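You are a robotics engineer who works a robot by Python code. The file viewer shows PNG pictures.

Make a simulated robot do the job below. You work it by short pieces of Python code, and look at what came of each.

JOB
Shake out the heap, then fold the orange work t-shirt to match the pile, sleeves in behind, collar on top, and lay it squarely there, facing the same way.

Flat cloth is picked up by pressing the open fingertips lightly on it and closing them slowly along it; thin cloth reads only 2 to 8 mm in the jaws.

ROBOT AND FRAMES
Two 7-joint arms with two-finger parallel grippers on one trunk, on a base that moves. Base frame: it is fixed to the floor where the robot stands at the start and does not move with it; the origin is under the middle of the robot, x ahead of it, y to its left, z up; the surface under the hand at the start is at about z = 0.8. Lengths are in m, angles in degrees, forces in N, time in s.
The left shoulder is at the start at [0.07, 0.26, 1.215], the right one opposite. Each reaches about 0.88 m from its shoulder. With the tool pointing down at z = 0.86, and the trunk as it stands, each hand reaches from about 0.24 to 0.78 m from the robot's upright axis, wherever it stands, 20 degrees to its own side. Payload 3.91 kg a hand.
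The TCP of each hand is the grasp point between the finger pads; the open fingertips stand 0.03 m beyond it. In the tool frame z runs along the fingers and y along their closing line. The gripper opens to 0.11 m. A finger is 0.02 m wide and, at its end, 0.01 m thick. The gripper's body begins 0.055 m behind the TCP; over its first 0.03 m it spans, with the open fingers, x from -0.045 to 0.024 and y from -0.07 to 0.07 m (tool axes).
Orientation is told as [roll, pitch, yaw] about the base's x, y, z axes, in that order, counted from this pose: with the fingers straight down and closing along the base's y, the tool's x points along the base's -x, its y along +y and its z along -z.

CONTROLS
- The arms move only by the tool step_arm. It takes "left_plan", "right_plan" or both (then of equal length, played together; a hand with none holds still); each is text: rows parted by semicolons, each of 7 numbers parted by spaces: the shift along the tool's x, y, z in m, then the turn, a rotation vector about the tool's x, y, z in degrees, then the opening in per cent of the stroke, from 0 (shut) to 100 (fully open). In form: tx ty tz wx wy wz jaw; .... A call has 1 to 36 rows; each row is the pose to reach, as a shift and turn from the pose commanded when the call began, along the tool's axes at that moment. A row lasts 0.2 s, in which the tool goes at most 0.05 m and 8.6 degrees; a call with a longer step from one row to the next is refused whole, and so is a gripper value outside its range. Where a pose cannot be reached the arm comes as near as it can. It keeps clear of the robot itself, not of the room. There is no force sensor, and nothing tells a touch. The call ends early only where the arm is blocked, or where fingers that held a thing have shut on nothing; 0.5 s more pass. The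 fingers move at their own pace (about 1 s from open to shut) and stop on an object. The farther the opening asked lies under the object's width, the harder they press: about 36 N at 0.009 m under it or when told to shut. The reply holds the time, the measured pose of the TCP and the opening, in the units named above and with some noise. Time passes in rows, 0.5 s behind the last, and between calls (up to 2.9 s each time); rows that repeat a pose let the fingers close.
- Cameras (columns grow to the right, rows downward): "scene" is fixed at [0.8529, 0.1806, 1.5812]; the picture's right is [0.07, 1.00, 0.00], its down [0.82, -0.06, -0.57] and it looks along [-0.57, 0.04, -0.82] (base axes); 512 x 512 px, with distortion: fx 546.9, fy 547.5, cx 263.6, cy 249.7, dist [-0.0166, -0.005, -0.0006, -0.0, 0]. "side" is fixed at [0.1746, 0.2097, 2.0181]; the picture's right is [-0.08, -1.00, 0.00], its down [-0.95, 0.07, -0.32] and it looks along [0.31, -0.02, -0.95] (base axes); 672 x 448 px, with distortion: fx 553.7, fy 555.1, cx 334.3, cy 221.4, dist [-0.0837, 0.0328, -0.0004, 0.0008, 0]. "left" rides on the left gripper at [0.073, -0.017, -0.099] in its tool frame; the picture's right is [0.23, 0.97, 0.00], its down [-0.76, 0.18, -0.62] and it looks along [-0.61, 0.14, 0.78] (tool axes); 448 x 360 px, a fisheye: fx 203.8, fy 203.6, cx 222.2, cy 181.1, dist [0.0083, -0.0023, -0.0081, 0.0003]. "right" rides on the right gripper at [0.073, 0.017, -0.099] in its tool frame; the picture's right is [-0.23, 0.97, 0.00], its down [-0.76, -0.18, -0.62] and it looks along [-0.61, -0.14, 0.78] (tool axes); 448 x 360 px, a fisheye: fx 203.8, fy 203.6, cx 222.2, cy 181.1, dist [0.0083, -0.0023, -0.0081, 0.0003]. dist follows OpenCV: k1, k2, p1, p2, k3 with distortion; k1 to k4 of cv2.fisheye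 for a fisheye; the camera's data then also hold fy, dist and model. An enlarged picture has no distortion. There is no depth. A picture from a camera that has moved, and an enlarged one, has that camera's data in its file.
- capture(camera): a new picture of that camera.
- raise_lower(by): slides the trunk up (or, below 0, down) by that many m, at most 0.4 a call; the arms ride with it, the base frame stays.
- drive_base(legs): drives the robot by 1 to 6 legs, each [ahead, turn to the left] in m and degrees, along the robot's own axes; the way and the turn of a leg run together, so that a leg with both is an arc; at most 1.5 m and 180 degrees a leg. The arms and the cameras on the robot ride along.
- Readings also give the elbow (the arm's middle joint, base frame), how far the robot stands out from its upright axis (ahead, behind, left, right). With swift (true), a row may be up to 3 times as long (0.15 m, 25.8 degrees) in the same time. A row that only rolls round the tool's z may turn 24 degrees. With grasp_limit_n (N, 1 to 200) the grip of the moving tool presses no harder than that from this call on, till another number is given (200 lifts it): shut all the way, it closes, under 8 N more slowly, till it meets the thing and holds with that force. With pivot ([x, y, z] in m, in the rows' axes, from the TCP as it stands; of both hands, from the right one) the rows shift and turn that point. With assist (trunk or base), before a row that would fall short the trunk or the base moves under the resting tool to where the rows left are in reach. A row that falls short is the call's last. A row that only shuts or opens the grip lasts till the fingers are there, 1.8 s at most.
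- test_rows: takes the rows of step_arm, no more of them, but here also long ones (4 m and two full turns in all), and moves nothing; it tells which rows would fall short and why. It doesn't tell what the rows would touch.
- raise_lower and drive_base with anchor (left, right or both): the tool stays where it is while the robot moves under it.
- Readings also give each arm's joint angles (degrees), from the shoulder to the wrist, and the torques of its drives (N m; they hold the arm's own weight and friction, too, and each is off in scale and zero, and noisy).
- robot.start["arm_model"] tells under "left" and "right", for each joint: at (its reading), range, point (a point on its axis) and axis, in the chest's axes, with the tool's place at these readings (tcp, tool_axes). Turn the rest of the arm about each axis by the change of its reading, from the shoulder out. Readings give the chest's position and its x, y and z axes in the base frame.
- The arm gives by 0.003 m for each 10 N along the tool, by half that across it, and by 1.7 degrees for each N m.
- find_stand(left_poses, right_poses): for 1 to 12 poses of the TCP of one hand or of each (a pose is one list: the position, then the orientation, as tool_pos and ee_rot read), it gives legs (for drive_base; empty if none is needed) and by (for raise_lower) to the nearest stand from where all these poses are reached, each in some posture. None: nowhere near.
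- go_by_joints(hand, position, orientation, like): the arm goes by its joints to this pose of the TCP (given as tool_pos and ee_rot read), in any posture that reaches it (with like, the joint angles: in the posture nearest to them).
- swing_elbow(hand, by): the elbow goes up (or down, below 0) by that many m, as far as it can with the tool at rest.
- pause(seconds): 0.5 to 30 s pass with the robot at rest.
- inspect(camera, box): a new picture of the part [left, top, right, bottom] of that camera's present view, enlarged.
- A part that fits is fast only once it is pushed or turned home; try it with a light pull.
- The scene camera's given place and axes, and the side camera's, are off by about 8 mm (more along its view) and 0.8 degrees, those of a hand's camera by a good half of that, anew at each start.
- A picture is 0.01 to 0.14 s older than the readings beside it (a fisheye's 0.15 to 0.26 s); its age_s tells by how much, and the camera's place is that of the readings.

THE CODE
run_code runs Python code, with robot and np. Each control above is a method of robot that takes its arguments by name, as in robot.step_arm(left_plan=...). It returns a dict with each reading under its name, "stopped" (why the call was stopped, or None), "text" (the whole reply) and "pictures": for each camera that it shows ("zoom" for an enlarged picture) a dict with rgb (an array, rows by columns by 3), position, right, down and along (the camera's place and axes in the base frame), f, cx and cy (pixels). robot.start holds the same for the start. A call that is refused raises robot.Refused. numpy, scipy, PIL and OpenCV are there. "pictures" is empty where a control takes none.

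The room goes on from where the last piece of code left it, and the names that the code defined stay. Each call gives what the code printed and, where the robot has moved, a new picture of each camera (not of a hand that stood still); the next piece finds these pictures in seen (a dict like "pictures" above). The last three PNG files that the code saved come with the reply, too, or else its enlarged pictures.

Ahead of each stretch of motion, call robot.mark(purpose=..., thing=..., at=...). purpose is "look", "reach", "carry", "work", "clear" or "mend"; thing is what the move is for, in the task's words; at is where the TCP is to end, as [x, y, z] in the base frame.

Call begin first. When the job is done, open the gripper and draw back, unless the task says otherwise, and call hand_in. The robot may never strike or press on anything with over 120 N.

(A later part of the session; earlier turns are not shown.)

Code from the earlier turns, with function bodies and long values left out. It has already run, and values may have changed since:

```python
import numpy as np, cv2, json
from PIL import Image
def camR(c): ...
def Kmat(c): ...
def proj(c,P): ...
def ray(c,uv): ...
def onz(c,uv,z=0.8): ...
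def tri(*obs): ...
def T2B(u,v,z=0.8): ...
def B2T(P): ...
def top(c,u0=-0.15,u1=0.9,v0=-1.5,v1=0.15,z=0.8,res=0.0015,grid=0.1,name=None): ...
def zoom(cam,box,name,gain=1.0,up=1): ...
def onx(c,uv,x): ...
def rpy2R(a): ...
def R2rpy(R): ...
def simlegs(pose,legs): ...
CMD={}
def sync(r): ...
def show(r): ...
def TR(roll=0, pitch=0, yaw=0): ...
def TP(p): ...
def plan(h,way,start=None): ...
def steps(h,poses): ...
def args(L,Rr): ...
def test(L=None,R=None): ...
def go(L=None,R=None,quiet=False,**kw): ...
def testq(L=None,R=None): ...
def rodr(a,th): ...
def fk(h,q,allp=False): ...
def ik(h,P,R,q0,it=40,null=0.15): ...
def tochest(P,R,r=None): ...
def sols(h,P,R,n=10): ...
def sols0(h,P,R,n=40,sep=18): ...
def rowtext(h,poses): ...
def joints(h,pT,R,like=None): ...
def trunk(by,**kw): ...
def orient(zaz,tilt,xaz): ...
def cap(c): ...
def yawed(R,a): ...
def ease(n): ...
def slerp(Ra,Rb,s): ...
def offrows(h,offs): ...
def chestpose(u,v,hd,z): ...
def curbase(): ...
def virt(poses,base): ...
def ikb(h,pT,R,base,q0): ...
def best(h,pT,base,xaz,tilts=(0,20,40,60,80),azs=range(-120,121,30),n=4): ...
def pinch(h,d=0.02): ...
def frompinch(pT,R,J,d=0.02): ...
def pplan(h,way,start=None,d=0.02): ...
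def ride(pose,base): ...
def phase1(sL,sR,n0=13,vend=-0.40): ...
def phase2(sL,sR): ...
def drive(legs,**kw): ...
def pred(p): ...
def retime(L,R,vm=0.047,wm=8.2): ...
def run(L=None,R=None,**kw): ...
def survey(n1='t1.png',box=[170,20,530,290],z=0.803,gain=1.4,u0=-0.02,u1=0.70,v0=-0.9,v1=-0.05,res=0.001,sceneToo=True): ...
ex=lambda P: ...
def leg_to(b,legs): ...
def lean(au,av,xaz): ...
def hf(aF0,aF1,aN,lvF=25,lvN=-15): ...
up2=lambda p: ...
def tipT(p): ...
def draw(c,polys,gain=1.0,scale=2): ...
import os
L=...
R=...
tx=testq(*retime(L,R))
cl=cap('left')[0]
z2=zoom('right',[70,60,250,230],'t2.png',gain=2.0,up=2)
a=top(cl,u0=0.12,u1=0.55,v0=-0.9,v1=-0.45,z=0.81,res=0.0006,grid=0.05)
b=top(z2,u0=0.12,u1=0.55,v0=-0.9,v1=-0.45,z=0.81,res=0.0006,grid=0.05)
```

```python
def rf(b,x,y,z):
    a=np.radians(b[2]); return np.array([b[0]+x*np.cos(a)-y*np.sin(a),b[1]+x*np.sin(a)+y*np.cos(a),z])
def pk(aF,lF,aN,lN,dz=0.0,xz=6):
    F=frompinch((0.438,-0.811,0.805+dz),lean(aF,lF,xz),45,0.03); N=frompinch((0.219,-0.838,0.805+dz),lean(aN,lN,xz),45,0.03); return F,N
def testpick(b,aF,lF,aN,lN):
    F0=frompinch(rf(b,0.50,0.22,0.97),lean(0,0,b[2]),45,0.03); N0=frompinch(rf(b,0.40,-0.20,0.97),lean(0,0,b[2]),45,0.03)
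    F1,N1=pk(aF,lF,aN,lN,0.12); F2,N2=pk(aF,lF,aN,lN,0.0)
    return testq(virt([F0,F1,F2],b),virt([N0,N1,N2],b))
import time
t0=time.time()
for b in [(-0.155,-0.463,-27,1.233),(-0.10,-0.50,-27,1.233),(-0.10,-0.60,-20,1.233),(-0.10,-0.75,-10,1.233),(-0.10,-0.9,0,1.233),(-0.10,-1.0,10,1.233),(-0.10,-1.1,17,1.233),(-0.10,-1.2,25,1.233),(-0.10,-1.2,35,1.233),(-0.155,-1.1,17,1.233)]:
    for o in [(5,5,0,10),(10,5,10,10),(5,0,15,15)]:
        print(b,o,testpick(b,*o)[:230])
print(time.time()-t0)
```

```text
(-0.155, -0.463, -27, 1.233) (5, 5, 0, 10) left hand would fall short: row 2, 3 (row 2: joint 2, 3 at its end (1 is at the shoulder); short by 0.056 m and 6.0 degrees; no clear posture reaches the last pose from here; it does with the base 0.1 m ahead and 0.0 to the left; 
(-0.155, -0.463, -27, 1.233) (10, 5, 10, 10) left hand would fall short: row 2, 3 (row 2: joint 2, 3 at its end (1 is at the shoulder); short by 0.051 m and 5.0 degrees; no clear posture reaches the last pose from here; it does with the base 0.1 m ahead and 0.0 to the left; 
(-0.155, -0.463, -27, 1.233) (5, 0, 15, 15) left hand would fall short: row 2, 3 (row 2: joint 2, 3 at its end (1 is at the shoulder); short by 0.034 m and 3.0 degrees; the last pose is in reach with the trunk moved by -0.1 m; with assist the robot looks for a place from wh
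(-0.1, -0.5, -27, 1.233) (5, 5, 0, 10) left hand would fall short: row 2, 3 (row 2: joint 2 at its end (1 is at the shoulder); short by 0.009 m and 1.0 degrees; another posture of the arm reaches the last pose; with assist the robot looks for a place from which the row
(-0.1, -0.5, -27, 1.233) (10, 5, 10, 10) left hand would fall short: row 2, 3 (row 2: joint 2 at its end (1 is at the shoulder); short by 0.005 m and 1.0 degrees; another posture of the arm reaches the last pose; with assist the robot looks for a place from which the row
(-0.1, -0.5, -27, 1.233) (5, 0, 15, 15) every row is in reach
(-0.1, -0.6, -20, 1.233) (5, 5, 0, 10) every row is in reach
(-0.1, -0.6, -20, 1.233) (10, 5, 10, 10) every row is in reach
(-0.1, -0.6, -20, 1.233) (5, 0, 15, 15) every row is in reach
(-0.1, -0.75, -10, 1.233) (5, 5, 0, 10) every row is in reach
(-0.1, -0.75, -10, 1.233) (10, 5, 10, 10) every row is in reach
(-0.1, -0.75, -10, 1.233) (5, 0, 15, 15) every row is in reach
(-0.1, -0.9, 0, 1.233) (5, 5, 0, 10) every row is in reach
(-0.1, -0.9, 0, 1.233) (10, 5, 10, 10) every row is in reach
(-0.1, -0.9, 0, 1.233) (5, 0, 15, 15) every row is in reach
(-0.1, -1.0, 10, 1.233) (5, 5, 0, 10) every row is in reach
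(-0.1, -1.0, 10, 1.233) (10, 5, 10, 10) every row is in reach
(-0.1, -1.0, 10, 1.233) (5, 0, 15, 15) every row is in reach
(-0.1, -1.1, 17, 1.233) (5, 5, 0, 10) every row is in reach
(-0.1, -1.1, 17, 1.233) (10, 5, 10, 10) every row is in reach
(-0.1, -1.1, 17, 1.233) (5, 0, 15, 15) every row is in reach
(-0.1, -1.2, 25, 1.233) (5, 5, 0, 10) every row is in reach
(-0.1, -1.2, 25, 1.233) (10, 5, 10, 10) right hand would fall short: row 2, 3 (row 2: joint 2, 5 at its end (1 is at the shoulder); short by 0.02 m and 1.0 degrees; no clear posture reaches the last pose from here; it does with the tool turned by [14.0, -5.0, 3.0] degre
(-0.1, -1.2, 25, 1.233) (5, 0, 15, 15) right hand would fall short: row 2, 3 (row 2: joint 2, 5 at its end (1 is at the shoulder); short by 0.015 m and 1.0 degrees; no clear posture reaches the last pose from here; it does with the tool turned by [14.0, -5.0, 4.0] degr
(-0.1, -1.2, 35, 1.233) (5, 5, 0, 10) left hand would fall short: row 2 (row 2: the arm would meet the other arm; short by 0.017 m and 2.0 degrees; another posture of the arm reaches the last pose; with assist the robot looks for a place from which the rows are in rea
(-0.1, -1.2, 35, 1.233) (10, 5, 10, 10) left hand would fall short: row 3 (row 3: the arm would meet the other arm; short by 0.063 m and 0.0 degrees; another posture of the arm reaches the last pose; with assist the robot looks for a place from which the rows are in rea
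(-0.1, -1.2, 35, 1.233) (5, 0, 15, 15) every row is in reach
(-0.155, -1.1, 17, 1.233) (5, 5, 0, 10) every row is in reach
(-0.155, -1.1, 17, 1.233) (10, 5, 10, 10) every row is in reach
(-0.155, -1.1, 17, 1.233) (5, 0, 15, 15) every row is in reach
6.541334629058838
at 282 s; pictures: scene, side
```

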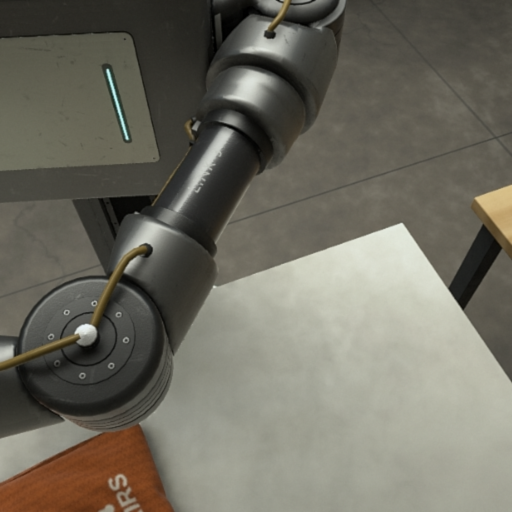

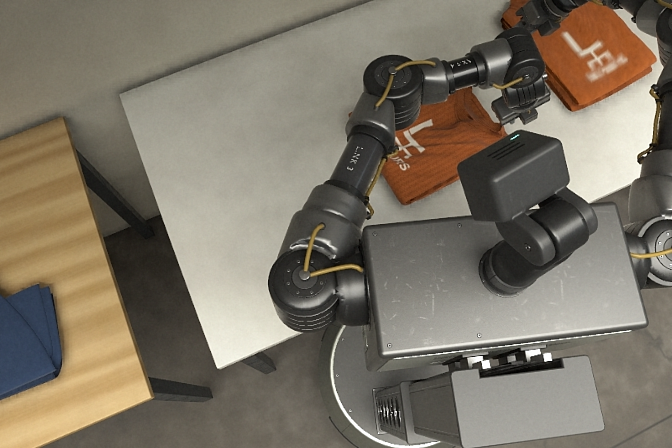

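```python
PA=7.5; PF=np.array([0.243,-1.17])
def pile2T(s,w,z,PA_=None,PF_=None):
    a=np.radians(PA if PA_ is None else PA_); f=PF if PF_ is None else PF_
    return np.array([f[0]+s*np.cos(a)-w*np.sin(a),f[1]+s*np.sin(a)+w*np.cos(a),z])
def pair(c,ang,z,lL,lR,hw=0.11,J=0):
    """c centre, ang = direction from right hand to left hand; lL,lR=(au,av) leans in table frame"""
    a=np.radians(ang); e=np.array([np.cos(a),np.sin(a)])
    return frompinch((*(np.array(c)+hw*e),z),lean(*lL,ang),J,0.03),frompinch((*(np.array(c)-hw*e),z),lean(*lR,ang),J,0.03)
def transfer(f=20,e=-5):
    K=[pair((0.3285,-0.8245),7,0.805,(5,5),(0,10)),
       pair((0.3285,-0.82),7,1.0,(10,-5),(0,15)),
       pair((0.32,-0.86),15,1.15,(15,-15),(5,20)),
       pair((0.28,-1.0),55,1.19,(f,-10),(f-5,10)),
       pair(pile2T(-0.02,0,0)[:2],97.5,1.18,(f,0),(f,5)),
       pair(pile2T(0.08,0,0)[:2],97.5,1.09,(f,0),(f,5)),
       pair(pile2T(0.20,0,0)[:2],97.5,0.975,(5,0),(5,0)),
       pair(pile2T(0.30,0,0)[:2],97.5,0.862,(e,0),(e,0)),
       pair(pile2T(0.33,0,0)[:2],97.5,0.87,(e+5,0),(e+5,0))]
    return [k[0] for k in K],[k[1] for k in K]
def testtr(b,**kw):
    F0=frompinch(rf(b,0.50,0.22,0.97),lean(0,0,b[2]),45,0.03); N0=frompinch(rf(b,0.40,-0.20,0.97),lean(0,0,b[2]),45,0.03)
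    F1,N1=pk(5,5,0,10,0.12); L,R=transfer(**kw)
    return testq(virt([F0,F1]+L,b),virt([N0,N1]+R,b))
for b in [(-0.10,-1.1,17,1.233),(-0.10,-1.1,10,1.233),(-0.08,-1.05,5,1.233),(-0.08,-1.0,0,1.233),(-0.08,-1.1,10,1.233),(-0.06,-1.1,10,1.233),(-0.06,-1.05,5,1.233),(-0.08,-1.1,10,1.30),(-0.08,-1.05,5,1.30)]:
    for kw in [dict(f=20,e=-5),dict(f=10,e=0)]:
        print(b,kw,testtr(b,**kw)[:420])
```

```text
(-0.1, -1.1, 17, 1.233) {'f': 20, 'e': -5} left hand would fall short: row 7, 8, 9, 10, 11 (row 7: the arm would meet the other arm; short by 0.007 m and 1.0 degrees; no clear posture reaches the last pose from here; it does with the base 0.2 m ahead and 0.0 to the left; it does with the tool turned by [-4.0, -30.0, 0.0] degrees about the base axes; with assist the robot looks for a place from which the rows are in reach)
right hand would fall short: row 7, 8
(-0.1, -1.1, 17, 1.233) {'f': 10, 'e': 0} left hand would fall short: row 8, 9, 10, 11 (row 8: the arm would meet the other arm; short by 0.056 m and 0.0 degrees; no clear posture reaches the last pose from here; it does with the base 0.1 m ahead and 0.0 to the left; it does with the tool turned by [-4.0, -30.0, 0.0] degrees about the base axes; with assist the robot looks for a place from which the rows are in reach)
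right hand would fall short: row 7, 8, 9
(-0.1, -1.1, 10, 1.233) {'f': 20, 'e': -5} left hand would fall short: row 8, 9, 10, 11 (row 8: the arm would meet the other arm; short by 0.008 m and 0.0 degrees; another posture of the arm reaches the last pose; with assist the robot looks for a place from which the rows are in reach)
right hand would fall short: row 2, 3, 7, 8, 9 (row 2: joint 2, 5 at its end (1 is at the shoulder); short by 0.006 m and 0.0 degrees; another posture of the arm reaches the l
(-0.1, -1.1, 10, 1.233) {'f': 10, 'e': 0} right hand would fall short: row 2, 3, 7, 8 (row 2: joint 2, 5 at its end (1 is at the shoulder); short by 0.006 m and 0.0 degrees; another posture of the arm reaches the last pose; with assist the robot looks for a place from which the rows are in reach)
(-0.08, -1.05, 5, 1.233) {'f': 20, 'e': -5} left hand would fall short: row 7, 8, 9 (row 7: the arm would meet the robot's body; short by 0.04 m and 8.0 degrees; another posture of the arm reaches the last pose; with assist the robot looks for a place from which the rows are in reach)
right hand would fall short: row 7, 8, 9 (row 7: joint 1, 4 at its end (1 is at the shoulder); short by 0.186 m and 43.0 degrees; another posture of the arm reaches the last pose
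(-0.08, -1.05, 5, 1.233) {'f': 10, 'e': 0} right hand would fall short: row 7, 8 (row 7: joint 1, 4 at its end (1 is at the shoulder); short by 0.127 m and 29.0 degrees; another posture of the arm reaches the last pose; with assist the robot looks for a place from which the rows are in reach)
(-0.08, -1.0, 0, 1.233) {'f': 20, 'e': -5} left hand would fall short: row 7, 8, 9 (row 7: the arm would meet the robot's body; short by 0.042 m and 8.0 degrees; another posture of the arm reaches the last pose; with assist the robot looks for a place from which the rows are in reach)
right hand would fall short: row 6, 7, 8, 9 (row 6: joint 1, 4 at its end (1 is at the shoulder); short by 0.017 m and 4.0 degrees; another posture of the arm reaches the last p
(-0.08, -1.0, 0, 1.233) {'f': 10, 'e': 0} right hand would fall short: row 7, 8 (row 7: joint 1, 4 at its end (1 is at the shoulder); short by 0.127 m and 29.0 degrees; another posture of the arm reaches the last pose; with assist the robot looks for a place from which the rows are in reach)
(-0.08, -1.1, 10, 1.233) {'f': 20, 'e': -5} left hand would fall short: row 7, 8, 9 (row 7: the arm would meet the robot's body; short by 0.025 m and 5.0 degrees; another posture of the arm reaches the last pose; with assist the robot looks for a place from which the rows are in reach)
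right hand would fall short: row 2, 3, 4, 7, 8, 9 (row 2: joint 2, 5 at its end (1 is at the shoulder); short by 0.015 m and 0.0 degrees; another posture of the arm reaches the 
(-0.08, -1.1, 10, 1.233) {'f': 10, 'e': 0} right hand would fall short: row 2, 3, 4, 7, 8, 9 (row 2: joint 2, 5 at its end (1 is at the shoulder); short by 0.015 m and 0.0 degrees; another posture of the arm reaches the last pose; with assist the robot looks for a place from which the rows are in reach)
(-0.06, -1.1, 10, 1.233) {'f': 20, 'e': -5} left hand would fall short: row 7, 8, 9, 10 (row 7: the arm would meet the robot's body; short by 0.04 m and 8.0 degrees; another posture of the arm reaches the last pose; with assist the robot looks for a place from which the rows are in reach)
right hand would fall short: row 2, 3, 4, 7, 8, 9, 10 (row 2: joint 2, 5 at its end (1 is at the shoulder); short by 0.025 m and 0.0 degrees; another posture of the arm reach
(-0.06, -1.1, 10, 1.233) {'f': 10, 'e': 0} left hand would fall short: row 8, 9 (row 8: the arm would meet the other arm; short by 0.053 m and 0.0 degrees; another posture of the arm reaches the last pose; with assist the robot looks for a place from which the rows are in reach)
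right hand would fall short: row 2, 3, 4, 7, 8, 9 (row 2: joint 2, 5 at its end (1 is at the shoulder); short by 0.025 m and 0.0 degrees; another posture of the arm reaches the last p
(-0.06, -1.05, 5, 1.233) {'f': 20, 'e': -5} left hand would fall short: row 7, 8, 9, 10 (row 7: the arm would meet the robot's body; short by 0.061 m and 12.0 degrees; another posture of the arm reaches the last pose; with assist the robot looks for a place from which the rows are in reach)
right hand would fall short: row 2, 3, 6, 7, 8, 9, 10 (row 2: joint 2, 5 at its end (1 is at the shoulder); short by 0.012 m and 0.0 degrees; another posture of the arm rea
(-0.06, -1.05, 5, 1.233) {'f': 10, 'e': 0} left hand would fall short: row 7, 8, 9 (row 7: the arm would meet the robot's body; short by 0.017 m and 4.0 degrees; another posture of the arm reaches the last pose; with assist the robot looks for a place from which the rows are in reach)
right hand would fall short: row 2, 3, 7, 8, 9 (row 2: joint 2, 5 at its end (1 is at the shoulder); short by 0.012 m and 0.0 degrees; another posture of the arm reaches the las
(-0.08, -1.1, 10, 1.3) {'f': 20, 'e': -5} left hand would fall short: row 7, 8, 9, 10, 11 (row 7: the arm would meet the other arm; short by 0.035 m and 7.0 degrees; another posture of the arm reaches the last pose; with assist the robot looks for a place from which the rows are in reach)
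right hand would fall short: row 2, 3, 4, 6, 7, 8, 9 (row 2: joint 2, 5 at its end (1 is at the shoulder); short by 0.012 m and 0.0 degrees; another posture of the arm reac
(-0.08, -1.1, 10, 1.3) {'f': 10, 'e': 0} left hand would fall short: row 8, 9 (row 8: the arm would meet the other arm; short by 0.087 m and 0.0 degrees; another posture of the arm reaches the last pose; with assist the robot looks for a place from which the rows are in reach)
right hand would fall short: row 2, 3, 4, 7, 8, 9 (row 2: joint 2, 5 at its end (1 is at the shoulder); short by 0.012 m and 0.0 degrees; another posture of the arm reaches the last p
(-0.08, -1.05, 5, 1.3) {'f': 20, 'e': -5} left hand would fall short: row 7, 8, 9, 10, 11 (row 7: the arm would meet the other arm; short by 0.062 m and 13.0 degrees; another posture of the arm reaches the last pose; with assist the robot looks for a place from which the rows are in reach)
right hand would fall short: row 6, 7, 8, 9 (row 6: joint 4 at its end (1 is at the shoulder); short by 0.052 m and 11.0 degrees; another posture of the arm reaches the la
(-0.08, -1.05, 5, 1.3) {'f': 10, 'e': 0} left hand would fall short: row 7, 8 (row 7: the arm would meet the other arm; short by 0.014 m and 3.0 degrees; another posture of the arm reaches the last pose; with assist the robot looks for a place from which the rows are in reach)
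right hand would fall short: row 6, 7, 8 (row 6: joint 1, 4 at its end (1 is at the shoulder); short by 0.006 m and 1.0 degrees; another posture of the arm reaches the last pose; with
at 282 s; pictures: scene, side
```

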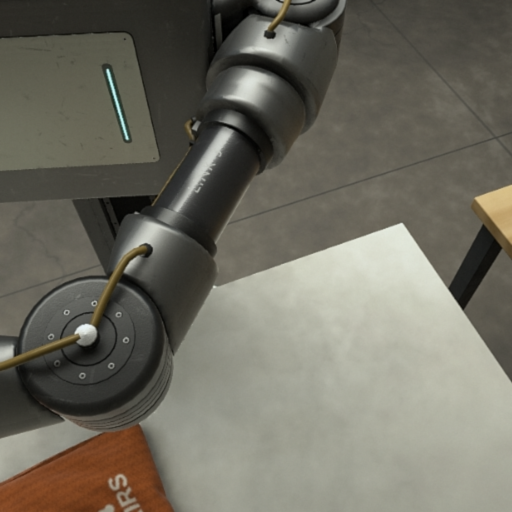

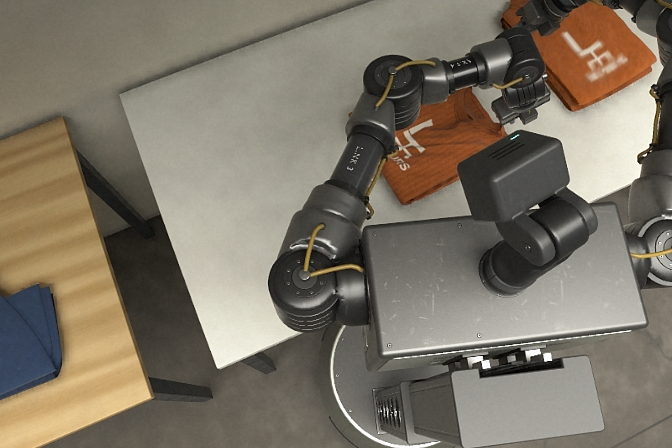

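```python
def transferA(f=8,o=10):
    K=[pair((0.3285,-0.8245),7,0.805,(5,5),(0,10)),
       pair((0.3285,-0.82),7,1.0,(10,-5),(0,15)),
       pair((0.325,-0.86),15,1.15,(15,-15),(0,20)),
       pair((0.29,-1.0),55,1.19,(f+5,-o-3),(f-5,o+3)),
       pair(pile2T(-0.02,0,0)[:2],97.5,1.18,(f,-o),(f,o)),
       pair(pile2T(0.08,0,0)[:2],97.5,1.09,(f,-o),(f,o)),
       pair(pile2T(0.20,0,0)[:2],97.5,0.975,(0,-o),(0,o))]
    return [k[0] for k in K],[k[1] for k in K]
def transferB(e=-15,o=5):
    K=[pair(pile2T(0.20,0,0)[:2],97.5,0.975,(0,-10),(0,10)),
       pair(pile2T(0.30,0,0)[:2],97.5,0.862,(e,-o),(e,o)),
       pair(pile2T(0.335,0,0)[:2],97.5,0.875,(e+5,-o),(e+5,o))]
    return [k[0] for k in K],[k[1] for k in K]
def testA(b,**kw):
    F0=frompinch(rf(b,0.50,0.22,0.97),lean(0,0,b[2]),45,0.03); N0=frompinch(rf(b,0.40,-0.20,0.97),lean(0,0,b[2]),45,0.03)
    F1,N1=pk(5,5,0,10,0.12); L,R=transferA(**kw)
    return testq(virt([F0,F1]+L,b),virt([N0,N1]+R,b))
def testB(b,**kw):
    F0=frompinch(rf(b,0.50,0.22,0.97),lean(0,0,b[2]+40),45,0.03); N0=frompinch(rf(b,0.45,-0.20,0.97),lean(0,0,b[2]+40),45,0.03)
    L,R=transferB(**kw)
    return testq(virt([F0]+L,b),virt([N0]+R,b))
import re
def short(t): return re.sub(r'; (another|no clear|the last pose|with assist)[^\n]*','',t).replace('\n',' | ').replace(' hand would fall short','').replace('(1 is at the shoulder)','')
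for b in [(-0.17,-1.1,12,1.233),(-0.17,-1.15,15,1.233),(-0.15,-1.12,15,1.233),(-0.15,-1.12,10,1.233),(-0.17,-1.15,10,1.233),(-0.14,-1.08,8,1.233),(-0.17,-1.2,18,1.233)]:
    for kw in [dict(f=8,o=10),dict(f=0,o=15)]:
        print('A',b,kw,short(testA(b,**kw)))
for b in [(-0.06,-1.1,8,1.233),(-0.04,-1.12,5,1.233),(-0.04,-1.17,7.5,1.233),(-0.04,-1.1,0,1.233),(-0.02,-1.15,3,1.233),(-0.04,-1.15,3,1.15)]:
    for kw in [dict(e=-10),dict(e=-20),dict(e=-28)]:
        print('B',b,kw,short(testB(b,**kw)))
```

```text
A (-0.17, -1.1, 12, 1.233) {'f': 8, 'o': 10} every row is in reach
A (-0.17, -1.1, 12, 1.233) {'f': 0, 'o': 15} every row is in reach
A (-0.17, -1.15, 15, 1.233) {'f': 8, 'o': 10} right: row 3 (row 3: joint 2 at its end ; short by 0.099 m and 1.0 degrees
A (-0.17, -1.15, 15, 1.233) {'f': 0, 'o': 15} right: row 3 (row 3: joint 2 at its end ; short by 0.099 m and 1.0 degrees
A (-0.15, -1.12, 15, 1.233) {'f': 8, 'o': 10} right: row 7 (row 7: joint 1, 4 at its end ; short by 0.027 m and 6.0 degrees
A (-0.15, -1.12, 15, 1.233) {'f': 0, 'o': 15} every row is in reach
A (-0.15, -1.12, 10, 1.233) {'f': 8, 'o': 10} right: row 2, 3, 4 (row 2: joint 2 at its end ; short by 0.012 m and 0.0 degrees
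A (-0.15, -1.12, 10, 1.233) {'f': 0, 'o': 15} right: row 2, 3, 4 (row 2: joint 2 at its end ; short by 0.012 m and 0.0 degrees
A (-0.17, -1.15, 10, 1.233) {'f': 8, 'o': 10} right: row 2, 3, 4 (row 2: joint 2 at its end ; short by 0.042 m and 1.0 degrees
A (-0.17, -1.15, 10, 1.233) {'f': 0, 'o': 15} right: row 2, 3, 4 (row 2: joint 2 at its end ; short by 0.042 m and 1.0 degrees
A (-0.14, -1.08, 8, 1.233) {'f': 8, 'o': 10} every row is in reach
A (-0.14, -1.08, 8, 1.233) {'f': 0, 'o': 15} every row is in reach
A (-0.17, -1.2, 18, 1.233) {'f': 8, 'o': 10} left: row 3 (row 3: the arm would meet the other arm; short by 0.065 m and 0.0 degrees | right: row 2, 3, 4 (row 2: joint 2 at its end ; short by 0.033 m and 1.0 degrees
A (-0.17, -1.2, 18, 1.233) {'f': 0, 'o': 15} left: row 3 (row 3: the arm would meet the other arm; short by 0.065 m and 0.0 degrees | right: row 2, 3, 4 (row 2: joint 2 at its end ; short by 0.033 m and 1.0 degrees
B (-0.06, -1.1, 8, 1.233) {'e': -10} every row is in reach
B (-0.06, -1.1, 8, 1.233) {'e': -20} left: row 3, 4 (row 3: joint 3 at its end ; short by 0.02 m and 3.0 degrees
B (-0.06, -1.1, 8, 1.233) {'e': -28} left: row 3, 4 (row 3: joint 3 at its end ; short by 0.043 m and 7.0 degrees | right: row 3, 4 (row 3: joint 3 at its end ; short by 0.01 m and 2.0 degrees
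B (-0.04, -1.12, 5, 1.233) {'e': -10} every row is in reach
B (-0.04, -1.12, 5, 1.233) {'e': -20} every row is in reach
B (-0.04, -1.12, 5, 1.233) {'e': -28} left: row 3, 4 (row 3: joint 3 at its end ; short by 0.019 m and 3.0 degrees | right: row 3, 4 (row 3: joint 3 at its end ; short by 0.008 m and 1.0 degrees
B (-0.04, -1.17, 7.5, 1.233) {'e': -10} every row is in reach
B (-0.04, -1.17, 7.5, 1.233) {'e': -20} every row is in reach
B (-0.04, -1.17, 7.5, 1.233) {'e': -28} left: row 3, 4 (row 3: joint 3 at its end ; short by 0.023 m and 4.0 degrees | right: row 3, 4 (row 3: joint 3 at its end ; short by 0.004 m and 1.0 degrees
B (-0.04, -1.1, 0, 1.233) {'e': -10} every row is in reach
B (-0.04, -1.1, 0, 1.233) {'e': -20} every row is in reach
B (-0.04, -1.1, 0, 1.233) {'e': -28} left: row 3, 4 (row 3: joint 3 at its end ; short by 0.008 m and 1.0 degrees | right: row 3, 4 (row 3: joint 3 at its end ; short by 0.02 m and 3.0 degrees
B (-0.02, -1.15, 3, 1.233) {'e': -10} every row is in reach
B (-0.02, -1.15, 3, 1.233) {'e': -20} every row is in reach
B (-0.02, -1.15, 3, 1.233) {'e': -28} left: row 4 (row 4: joint 3 at its end ; short by 0.013 m and 1.0 degrees | right: row 3, 4 (row 3: joint 3 at its end ; short by 0.003 m and 0.0 degrees
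B (-0.04, -1.15, 3, 1.15) {'e': -10} every row is in reach
B (-0.04, -1.15, 3, 1.15) {'e': -20} every row is in reach
B (-0.04, -1.15, 3, 1.15) {'e': -28} left: row 3, 4 (row 3: joint 3 at its end ; short by 0.009 m and 2.0 degrees | right: row 3, 4 (row 3: joint 3 at its end ; short by 0.013 m and 2.0 degrees
at 282 s; pictures: scene, side
```

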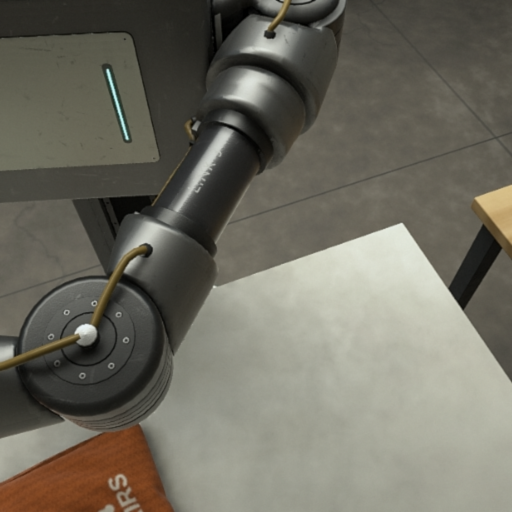

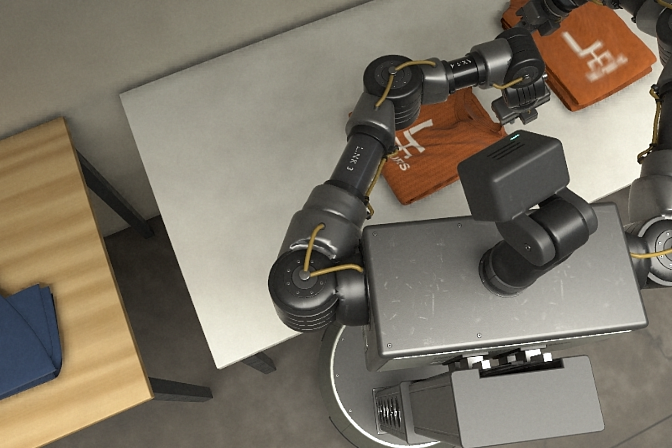

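```python
for b in [(-0.16,-1.06,7,1.233),(-0.175,-1.08,8,1.233),(-0.145,-1.04,6,1.233),(-0.16,-1.08,10,1.233)]:
    for kw in [dict(f=8,o=10),dict(f=0,o=15)]:
        print('A',b,kw,short(testA(b,**kw)))
for b in [(-0.03,-1.06,-5,1.233),(-0.03,-1.05,0,1.233),(-0.02,-1.06,-7,1.233)]:
    for kw in [dict(e=-20),dict(e=-25)]:
        print('B',b,kw,short(testB(b,**kw)))
b0=curbase()
legs=[[-0.12,-72.5],[0.63,0],[0.095,98]]
print(leg_to(b0,legs))
Image.fromarray(np.clip(zoom('side',[400,150,672,448],'tmp.png')['rgb']*1.5,0,255).astype(np.uint8)).save('t1.png')
zoom('left',[280,60,448,330],'t2.png',gain=1.2)
zoom('right',[300,60,448,330],'t3.png',gain=2)
os.remove('tmp.png')
```

```text
A (-0.16, -1.06, 7, 1.233) {'f': 8, 'o': 10} every row is in reach
A (-0.16, -1.06, 7, 1.233) {'f': 0, 'o': 15} every row is in reach
A (-0.175, -1.08, 8, 1.233) {'f': 8, 'o': 10} every row is in reach
A (-0.175, -1.08, 8, 1.233) {'f': 0, 'o': 15} every row is in reach
A (-0.145, -1.04, 6, 1.233) {'f': 8, 'o': 10} every row is in reach
A (-0.145, -1.04, 6, 1.233) {'f': 0, 'o': 15} every row is in reach
A (-0.16, -1.08, 10, 1.233) {'f': 8, 'o': 10} every row is in reach
A (-0.16, -1.08, 10, 1.233) {'f': 0, 'o': 15} every row is in reach
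B (-0.03, -1.06, -5, 1.233) {'e': -20} right: row 4 (row 4: joint 3 at its end ; short by 0.025 m and 3.0 degrees
B (-0.03, -1.06, -5, 1.233) {'e': -25} right: row 3, 4 (row 3: joint 3 at its end ; short by 0.018 m and 3.0 degrees
B (-0.03, -1.05, 0, 1.233) {'e': -20} every row is in reach
B (-0.03, -1.05, 0, 1.233) {'e': -25} left: row 4 (row 4: joint 3 at its end ; short by 0.013 m and 2.0 degrees | right: row 3, 4 (row 3: joint 3 at its end ; short by 0.003 m and 0.0 degrees
B (-0.02, -1.06, -7, 1.233) {'e': -20} right: row 4 (row 4: joint 3 at its end ; short by 0.032 m and 4.0 degrees
B (-0.02, -1.06, -7, 1.233) {'e': -25} right: row 3, 4 (row 3: joint 3 at its end ; short by 0.017 m and 3.0 degrees
(np.float64(-0.15994707930196536), np.float64(-1.060584231143422), np.float64(7.837147765989187), np.float64(1.2326))
at 282 s; pictures: scene, side, t1.png, t2.png, t3.png
```

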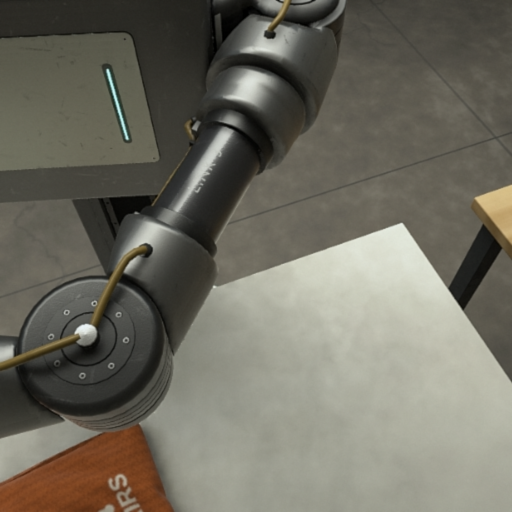

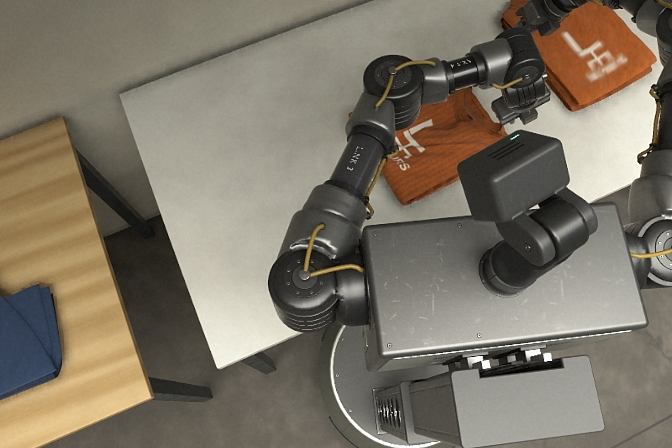

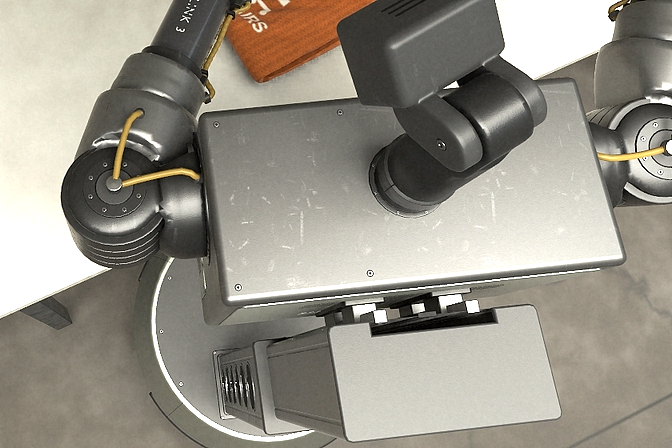

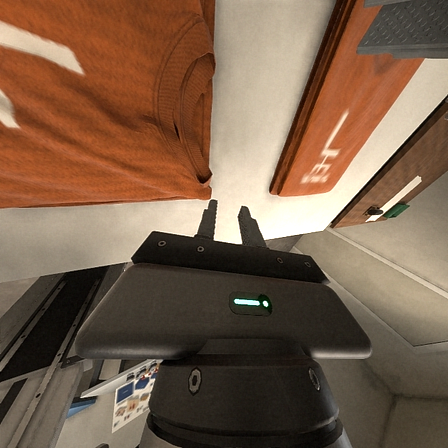

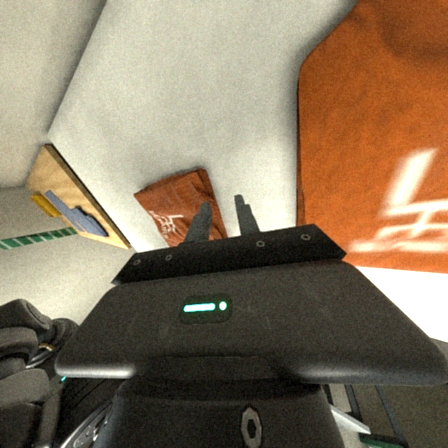

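```python
bA=(-0.160,-1.0606,7.84,1.233)
F1,N1=pk(5,5,0,10,0.14)
Fv=virt([F1],bA)[0]; Nv=virt([N1],bA)[0]
print(B2T(Fv[0]),B2T(Nv[0]))
pl=B2T(CMD['left'][0]); pr=B2T(CMD['right'][0])
n=16
midL=(pl+B2T(Fv[0]))/2+np.array([-0.02,0.06,0.02]); midR=(pr+B2T(Nv[0]))/2+np.array([0.0,-0.08,0.02])
L=plan('left',[(n//2,midL,slerp(CMD['left'][1],Fv[1],0.5),40),(n,B2T(Fv[0]),Fv[1],50)])
R=plan('right',[(n//2,midR,slerp(CMD['right'][1],Nv[1],0.5),40),(n,B2T(Nv[0]),Nv[1],50)])
print(steps('left',L),steps('right',R))
print(testq(*retime(L,R)))
Lt,Rt=transferA(f=4,o=12)
print(short(testq(L[3::4]+virt(Lt,bA),R[3::4]+virt(Rt,bA))))
```

```text
[ 0.4885 -0.4995  0.9744] [ 0.2805 -0.433   0.9741]
(np.float64(0.037703993420037295), np.float64(2.000099488471326)) (np.float64(0.050957581617637554), np.float64(1.5021683523651934))
every row is in reach
every row is in reach
at 282 s; pictures: scene, side
```

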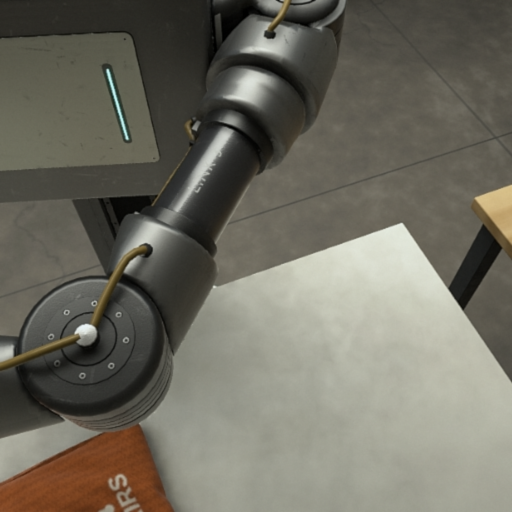

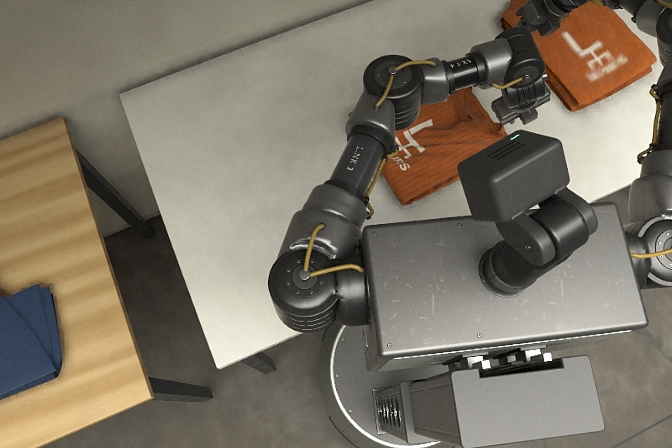

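```python
robot.mark(purpose='reach',thing='collar end of the folded orange work t-shirt',at=[float(x) for x in F1[0]])
r=run(L,R)
if r and not r['stopped']:
    r=drive(legs)
    print(r['stopped'])
    survey('t3.png',box=[300,0,672,260],u0=0.05,u1=0.7,v0=-1.4,v1=-0.4,res=0.0007,z=0.81,sceneToo=False)
```

```text
left meas-cmd (T) [0.0007 0.0006 0.0003]
right meas-cmd (T) [ 0.0009 -0.0003  0.0003]
t 287.6 stopped None
left T [ 0.4892 -0.4989  0.9747] rpy(T) [ -4.4   5.6 160.5] w 0.0541 q [102.8, 11.8, -116.4, 75.4, -71.3, 10.9, -28.1] tq [23.36, -0.16, 8.25, -2.19, 0.12, 0.02, -0.04] elb [ 0.36 -0.3   1.3 ]
right T [ 0.2813 -0.4333  0.9744] rpy(T) [-10.2   1.1 160.3] w 0.0559 q [100.8, -18.4, -102.6, 87.9, -65.0, 6.4, 19.9] tq [21.28, 4.51, 9.5, 1.1, 0.48, 0.11, 0.2] elb [ 0.21 -0.7   1.29]
base T [-0.155  -0.4634] -17.5 chest z 1.2334
t 298.7 stopped None
left T [ 0.4331 -0.8243  0.9748] rpy(T) [  -4.4    5.6 -175.9] w 0.0541 q [102.7, 11.7, -116.3, 75.1, -71.4, 11.0, -28.3] tq [23.62, 0.09, 8.22, -2.03, 0.14, -0.02, -0.05] elb [ 0.23 -0.7   1.3 ]
right T [ 0.2152 -0.8471  0.974 ] rpy(T) [ -10.1    1.  -176. ] w 0.0559 q [100.7, -18.5, -102.5, 87.7, -65.2, 6.5, 19.9] tq [20.97, 4.12, 8.97, 0.8, 0.45, 0.06, 0.25] elb [ 0.25 -1.12  1.29]
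base T [-0.1727 -1.0555] 5.8 chest z 1.2334
None
at 299 s; pictures: scene, right, left, side, t3.png
```

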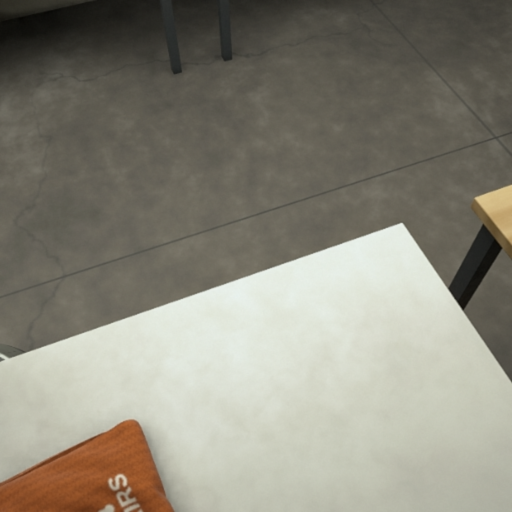

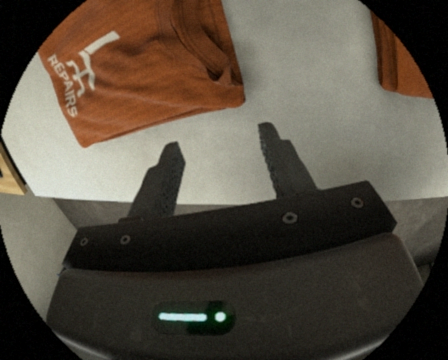

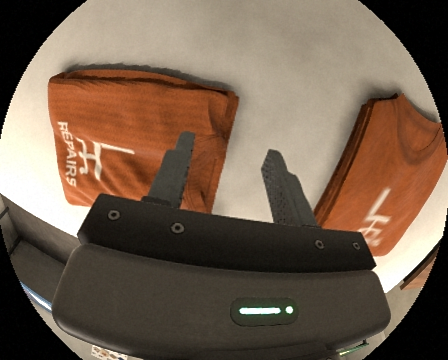

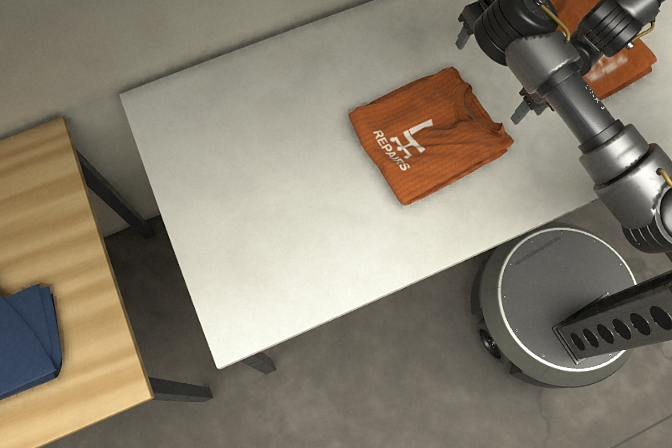

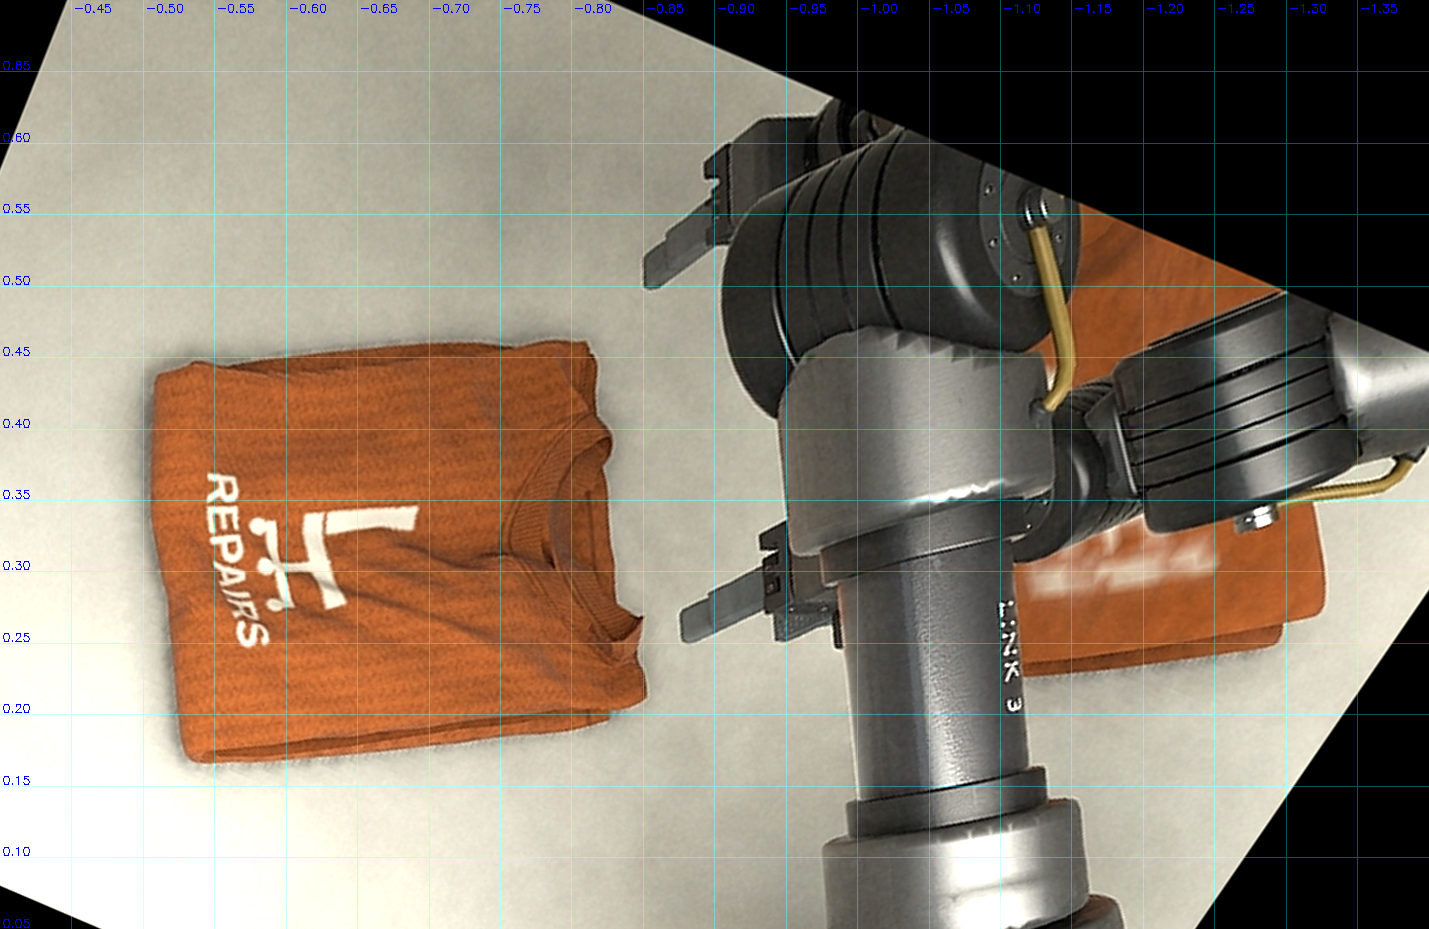

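```python
zr=zoom('right',[160,0,280,130],'t1.png',gain=1.9,up=2)
zl=zoom('left',[160,60,280,180],'t2.png',gain=1.3,up=2)
zs=zoom('side',[430,55,530,165],'tmp.png'); os.remove('tmp.png')
kw=dict(u0=0.17,u1=0.49,v0=-0.89,v1=-0.74,z=0.808,res=0.0003,grid=0.01)
def topg(c,gain,**kw):
    g=kw.pop('grid'); im=np.clip(top(c,grid=None,**kw)*gain,0,255).astype(np.uint8); res=kw['res']
    for u in np.arange(np.ceil(kw['u0']/0.02)*0.02,kw['u1'],0.02):
        y=int(round((kw['u1']-u)/res)); cv2.putText(im,'%.2f'%u,(2,y-2),0,0.4,(0,0,255),1)
        for v in np.arange(np.ceil(kw['v0']/0.02)*0.02,kw['v1'],0.02):
            x=int(round((kw['v1']-v)/res)); cv2.drawMarker(im,(x,y),(0,255,255),cv2.MARKER_CROSS,5,1)
    for v in np.arange(np.ceil(kw['v0']/0.02)*0.02,kw['v1'],0.02):
        x=int(round((kw['v1']-v)/res)); cv2.putText(im,'%.2f'%v,(x-20,12),0,0.4,(0,0,255),1)
    return im
Image.fromarray(np.hstack([topg(zr,1.9,**kw),topg(zl,1.3,**kw),topg(zs,1.3,**kw)])).save('t3.png')
```

```text
at 299 s; pictures: t1.png, t2.png, t3.png
```

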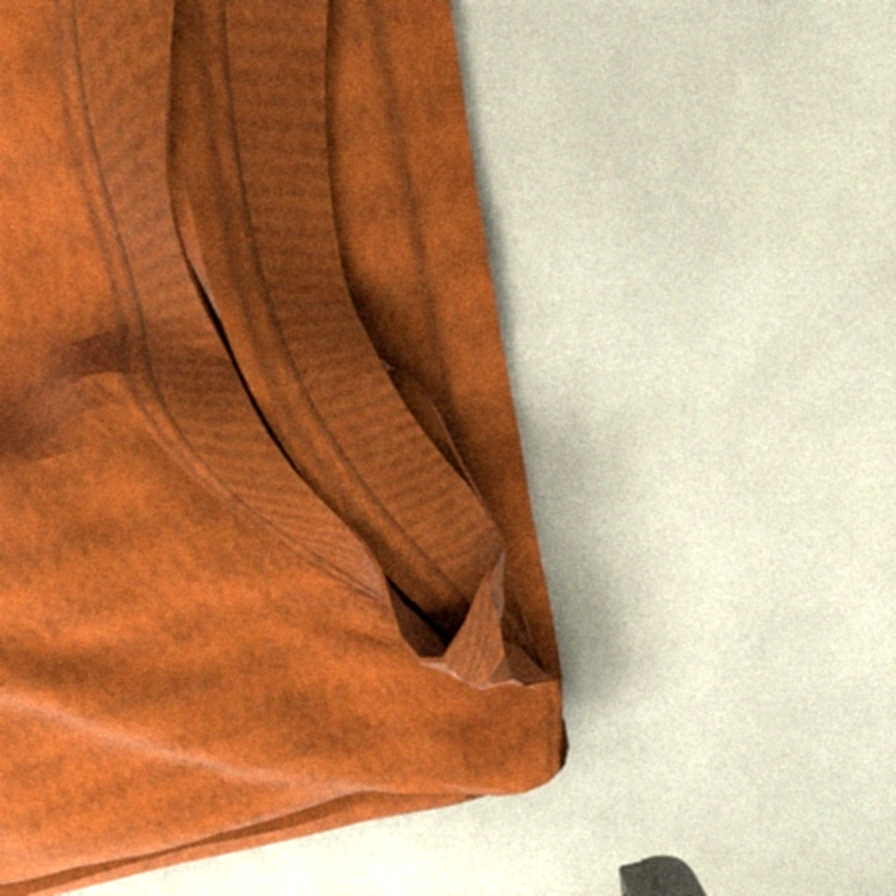

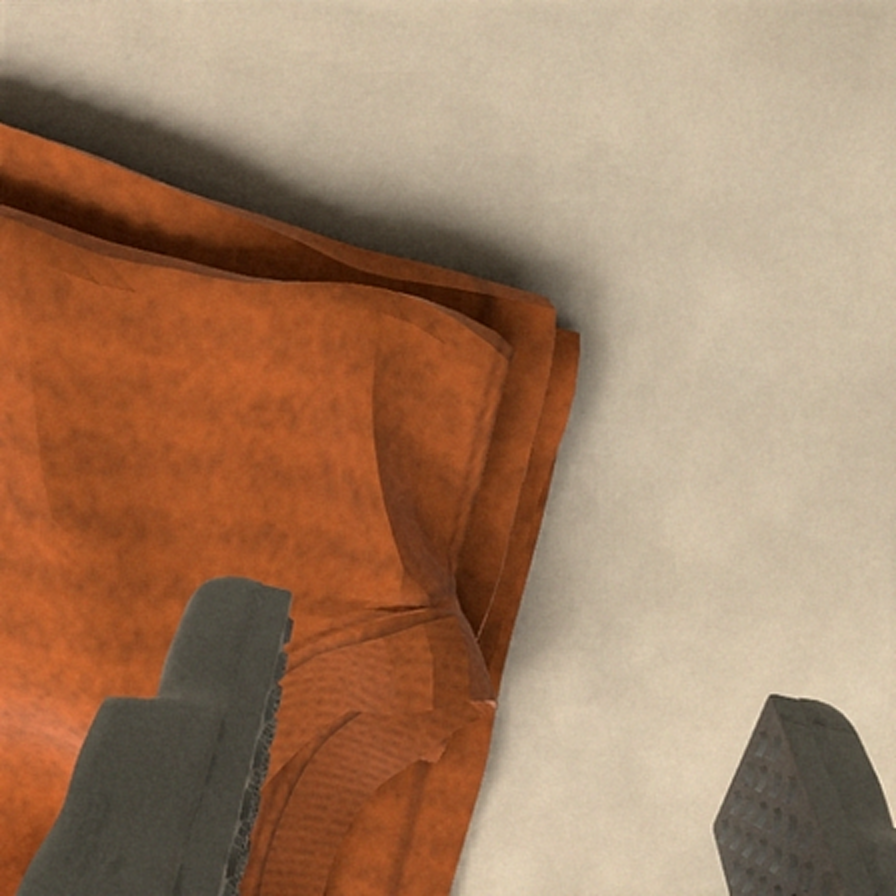

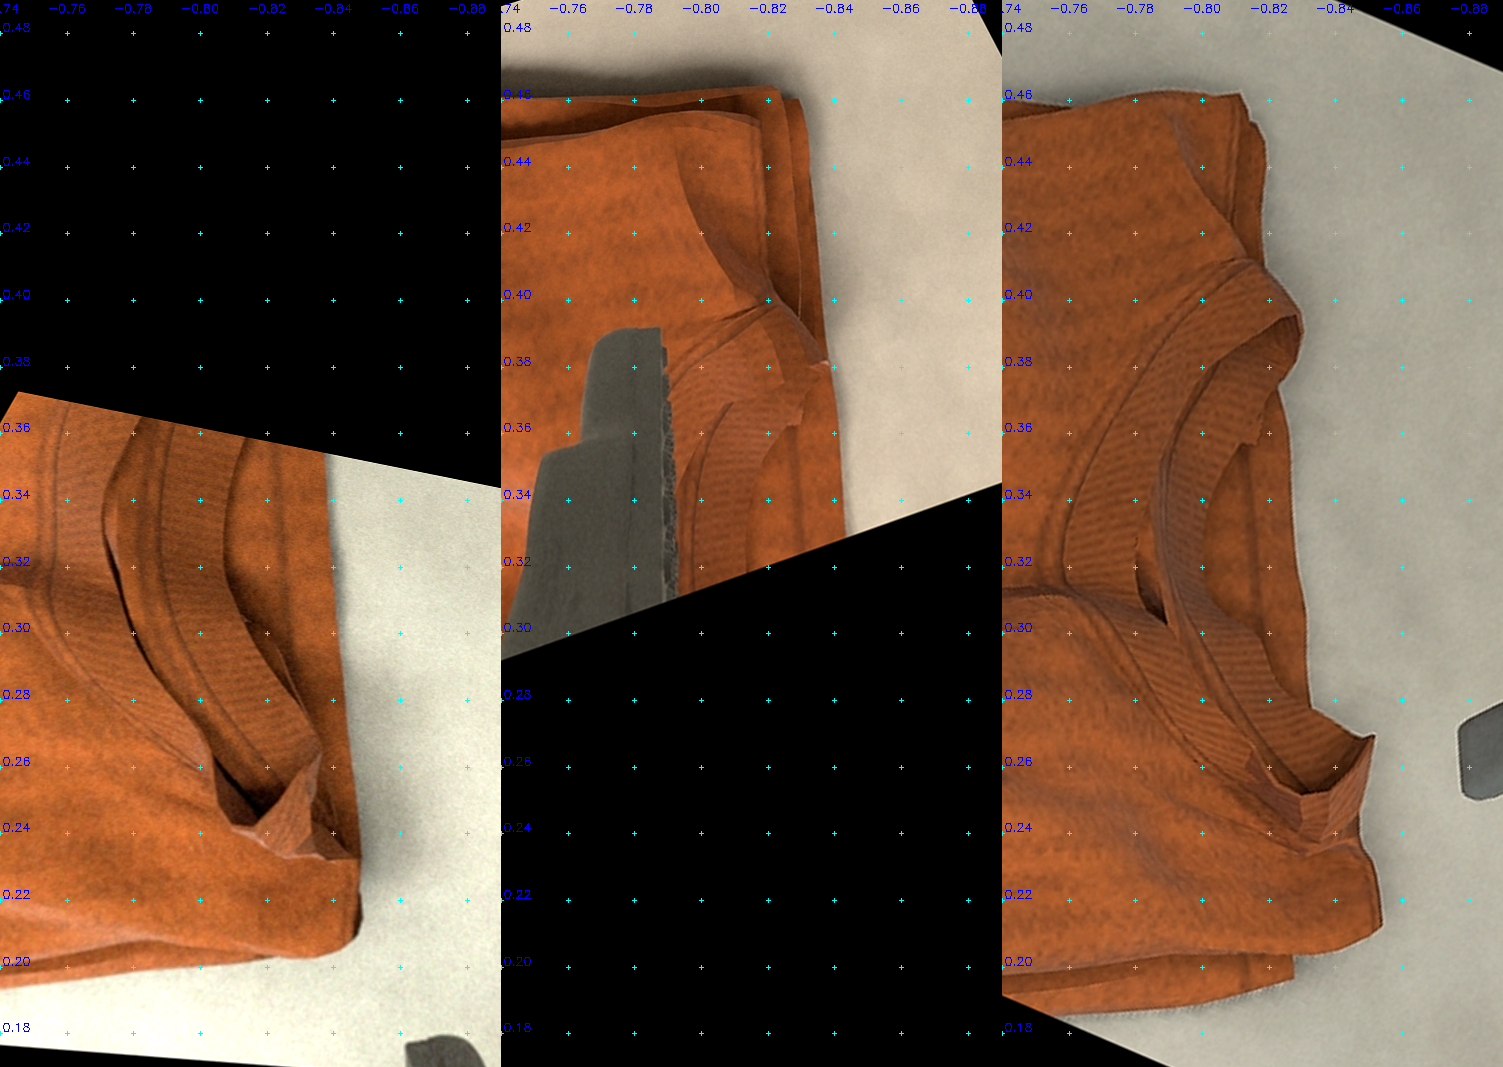

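```python
PFar=np.array([0.435,-0.8115]); PNear=np.array([0.218,-0.8300])
def leanp(au,av,xz):
    # lean given in the packet's frame (turned by xz)
    a=np.radians(xz); return lean(au*np.cos(a)-av*np.sin(a),au*np.sin(a)+av*np.cos(a),xz)
RF=leanp(0,9,5); RN=leanp(0,9,5)
def pinchway(P,Rr):
    return [(3,(*P,0.86),Rr,50),(6,(*P,0.812),Rr,50),(8,(*P,0.8049),Rr,50),(9,(*P,0.8049),Rr,50),(16,(*P,0.8018),Rr,11),(18,(*P,0.8018),Rr,0),(20,(*P,0.8018),Rr,0)]
L=pplan('left',pinchway(PFar,RF),d=0.03); R=pplan('right',pinchway(PNear,RN),d=0.03)
print(short(testq(*retime(L,R))))
Lt,Rt=transferA(f=4,o=12)
print(short(testq(L[2::4]+Lt[1:],R[2::4]+Rt[1:])))
```

```text
every row is in reach
every row is in reach
at 299 s; pictures: scene, side
```

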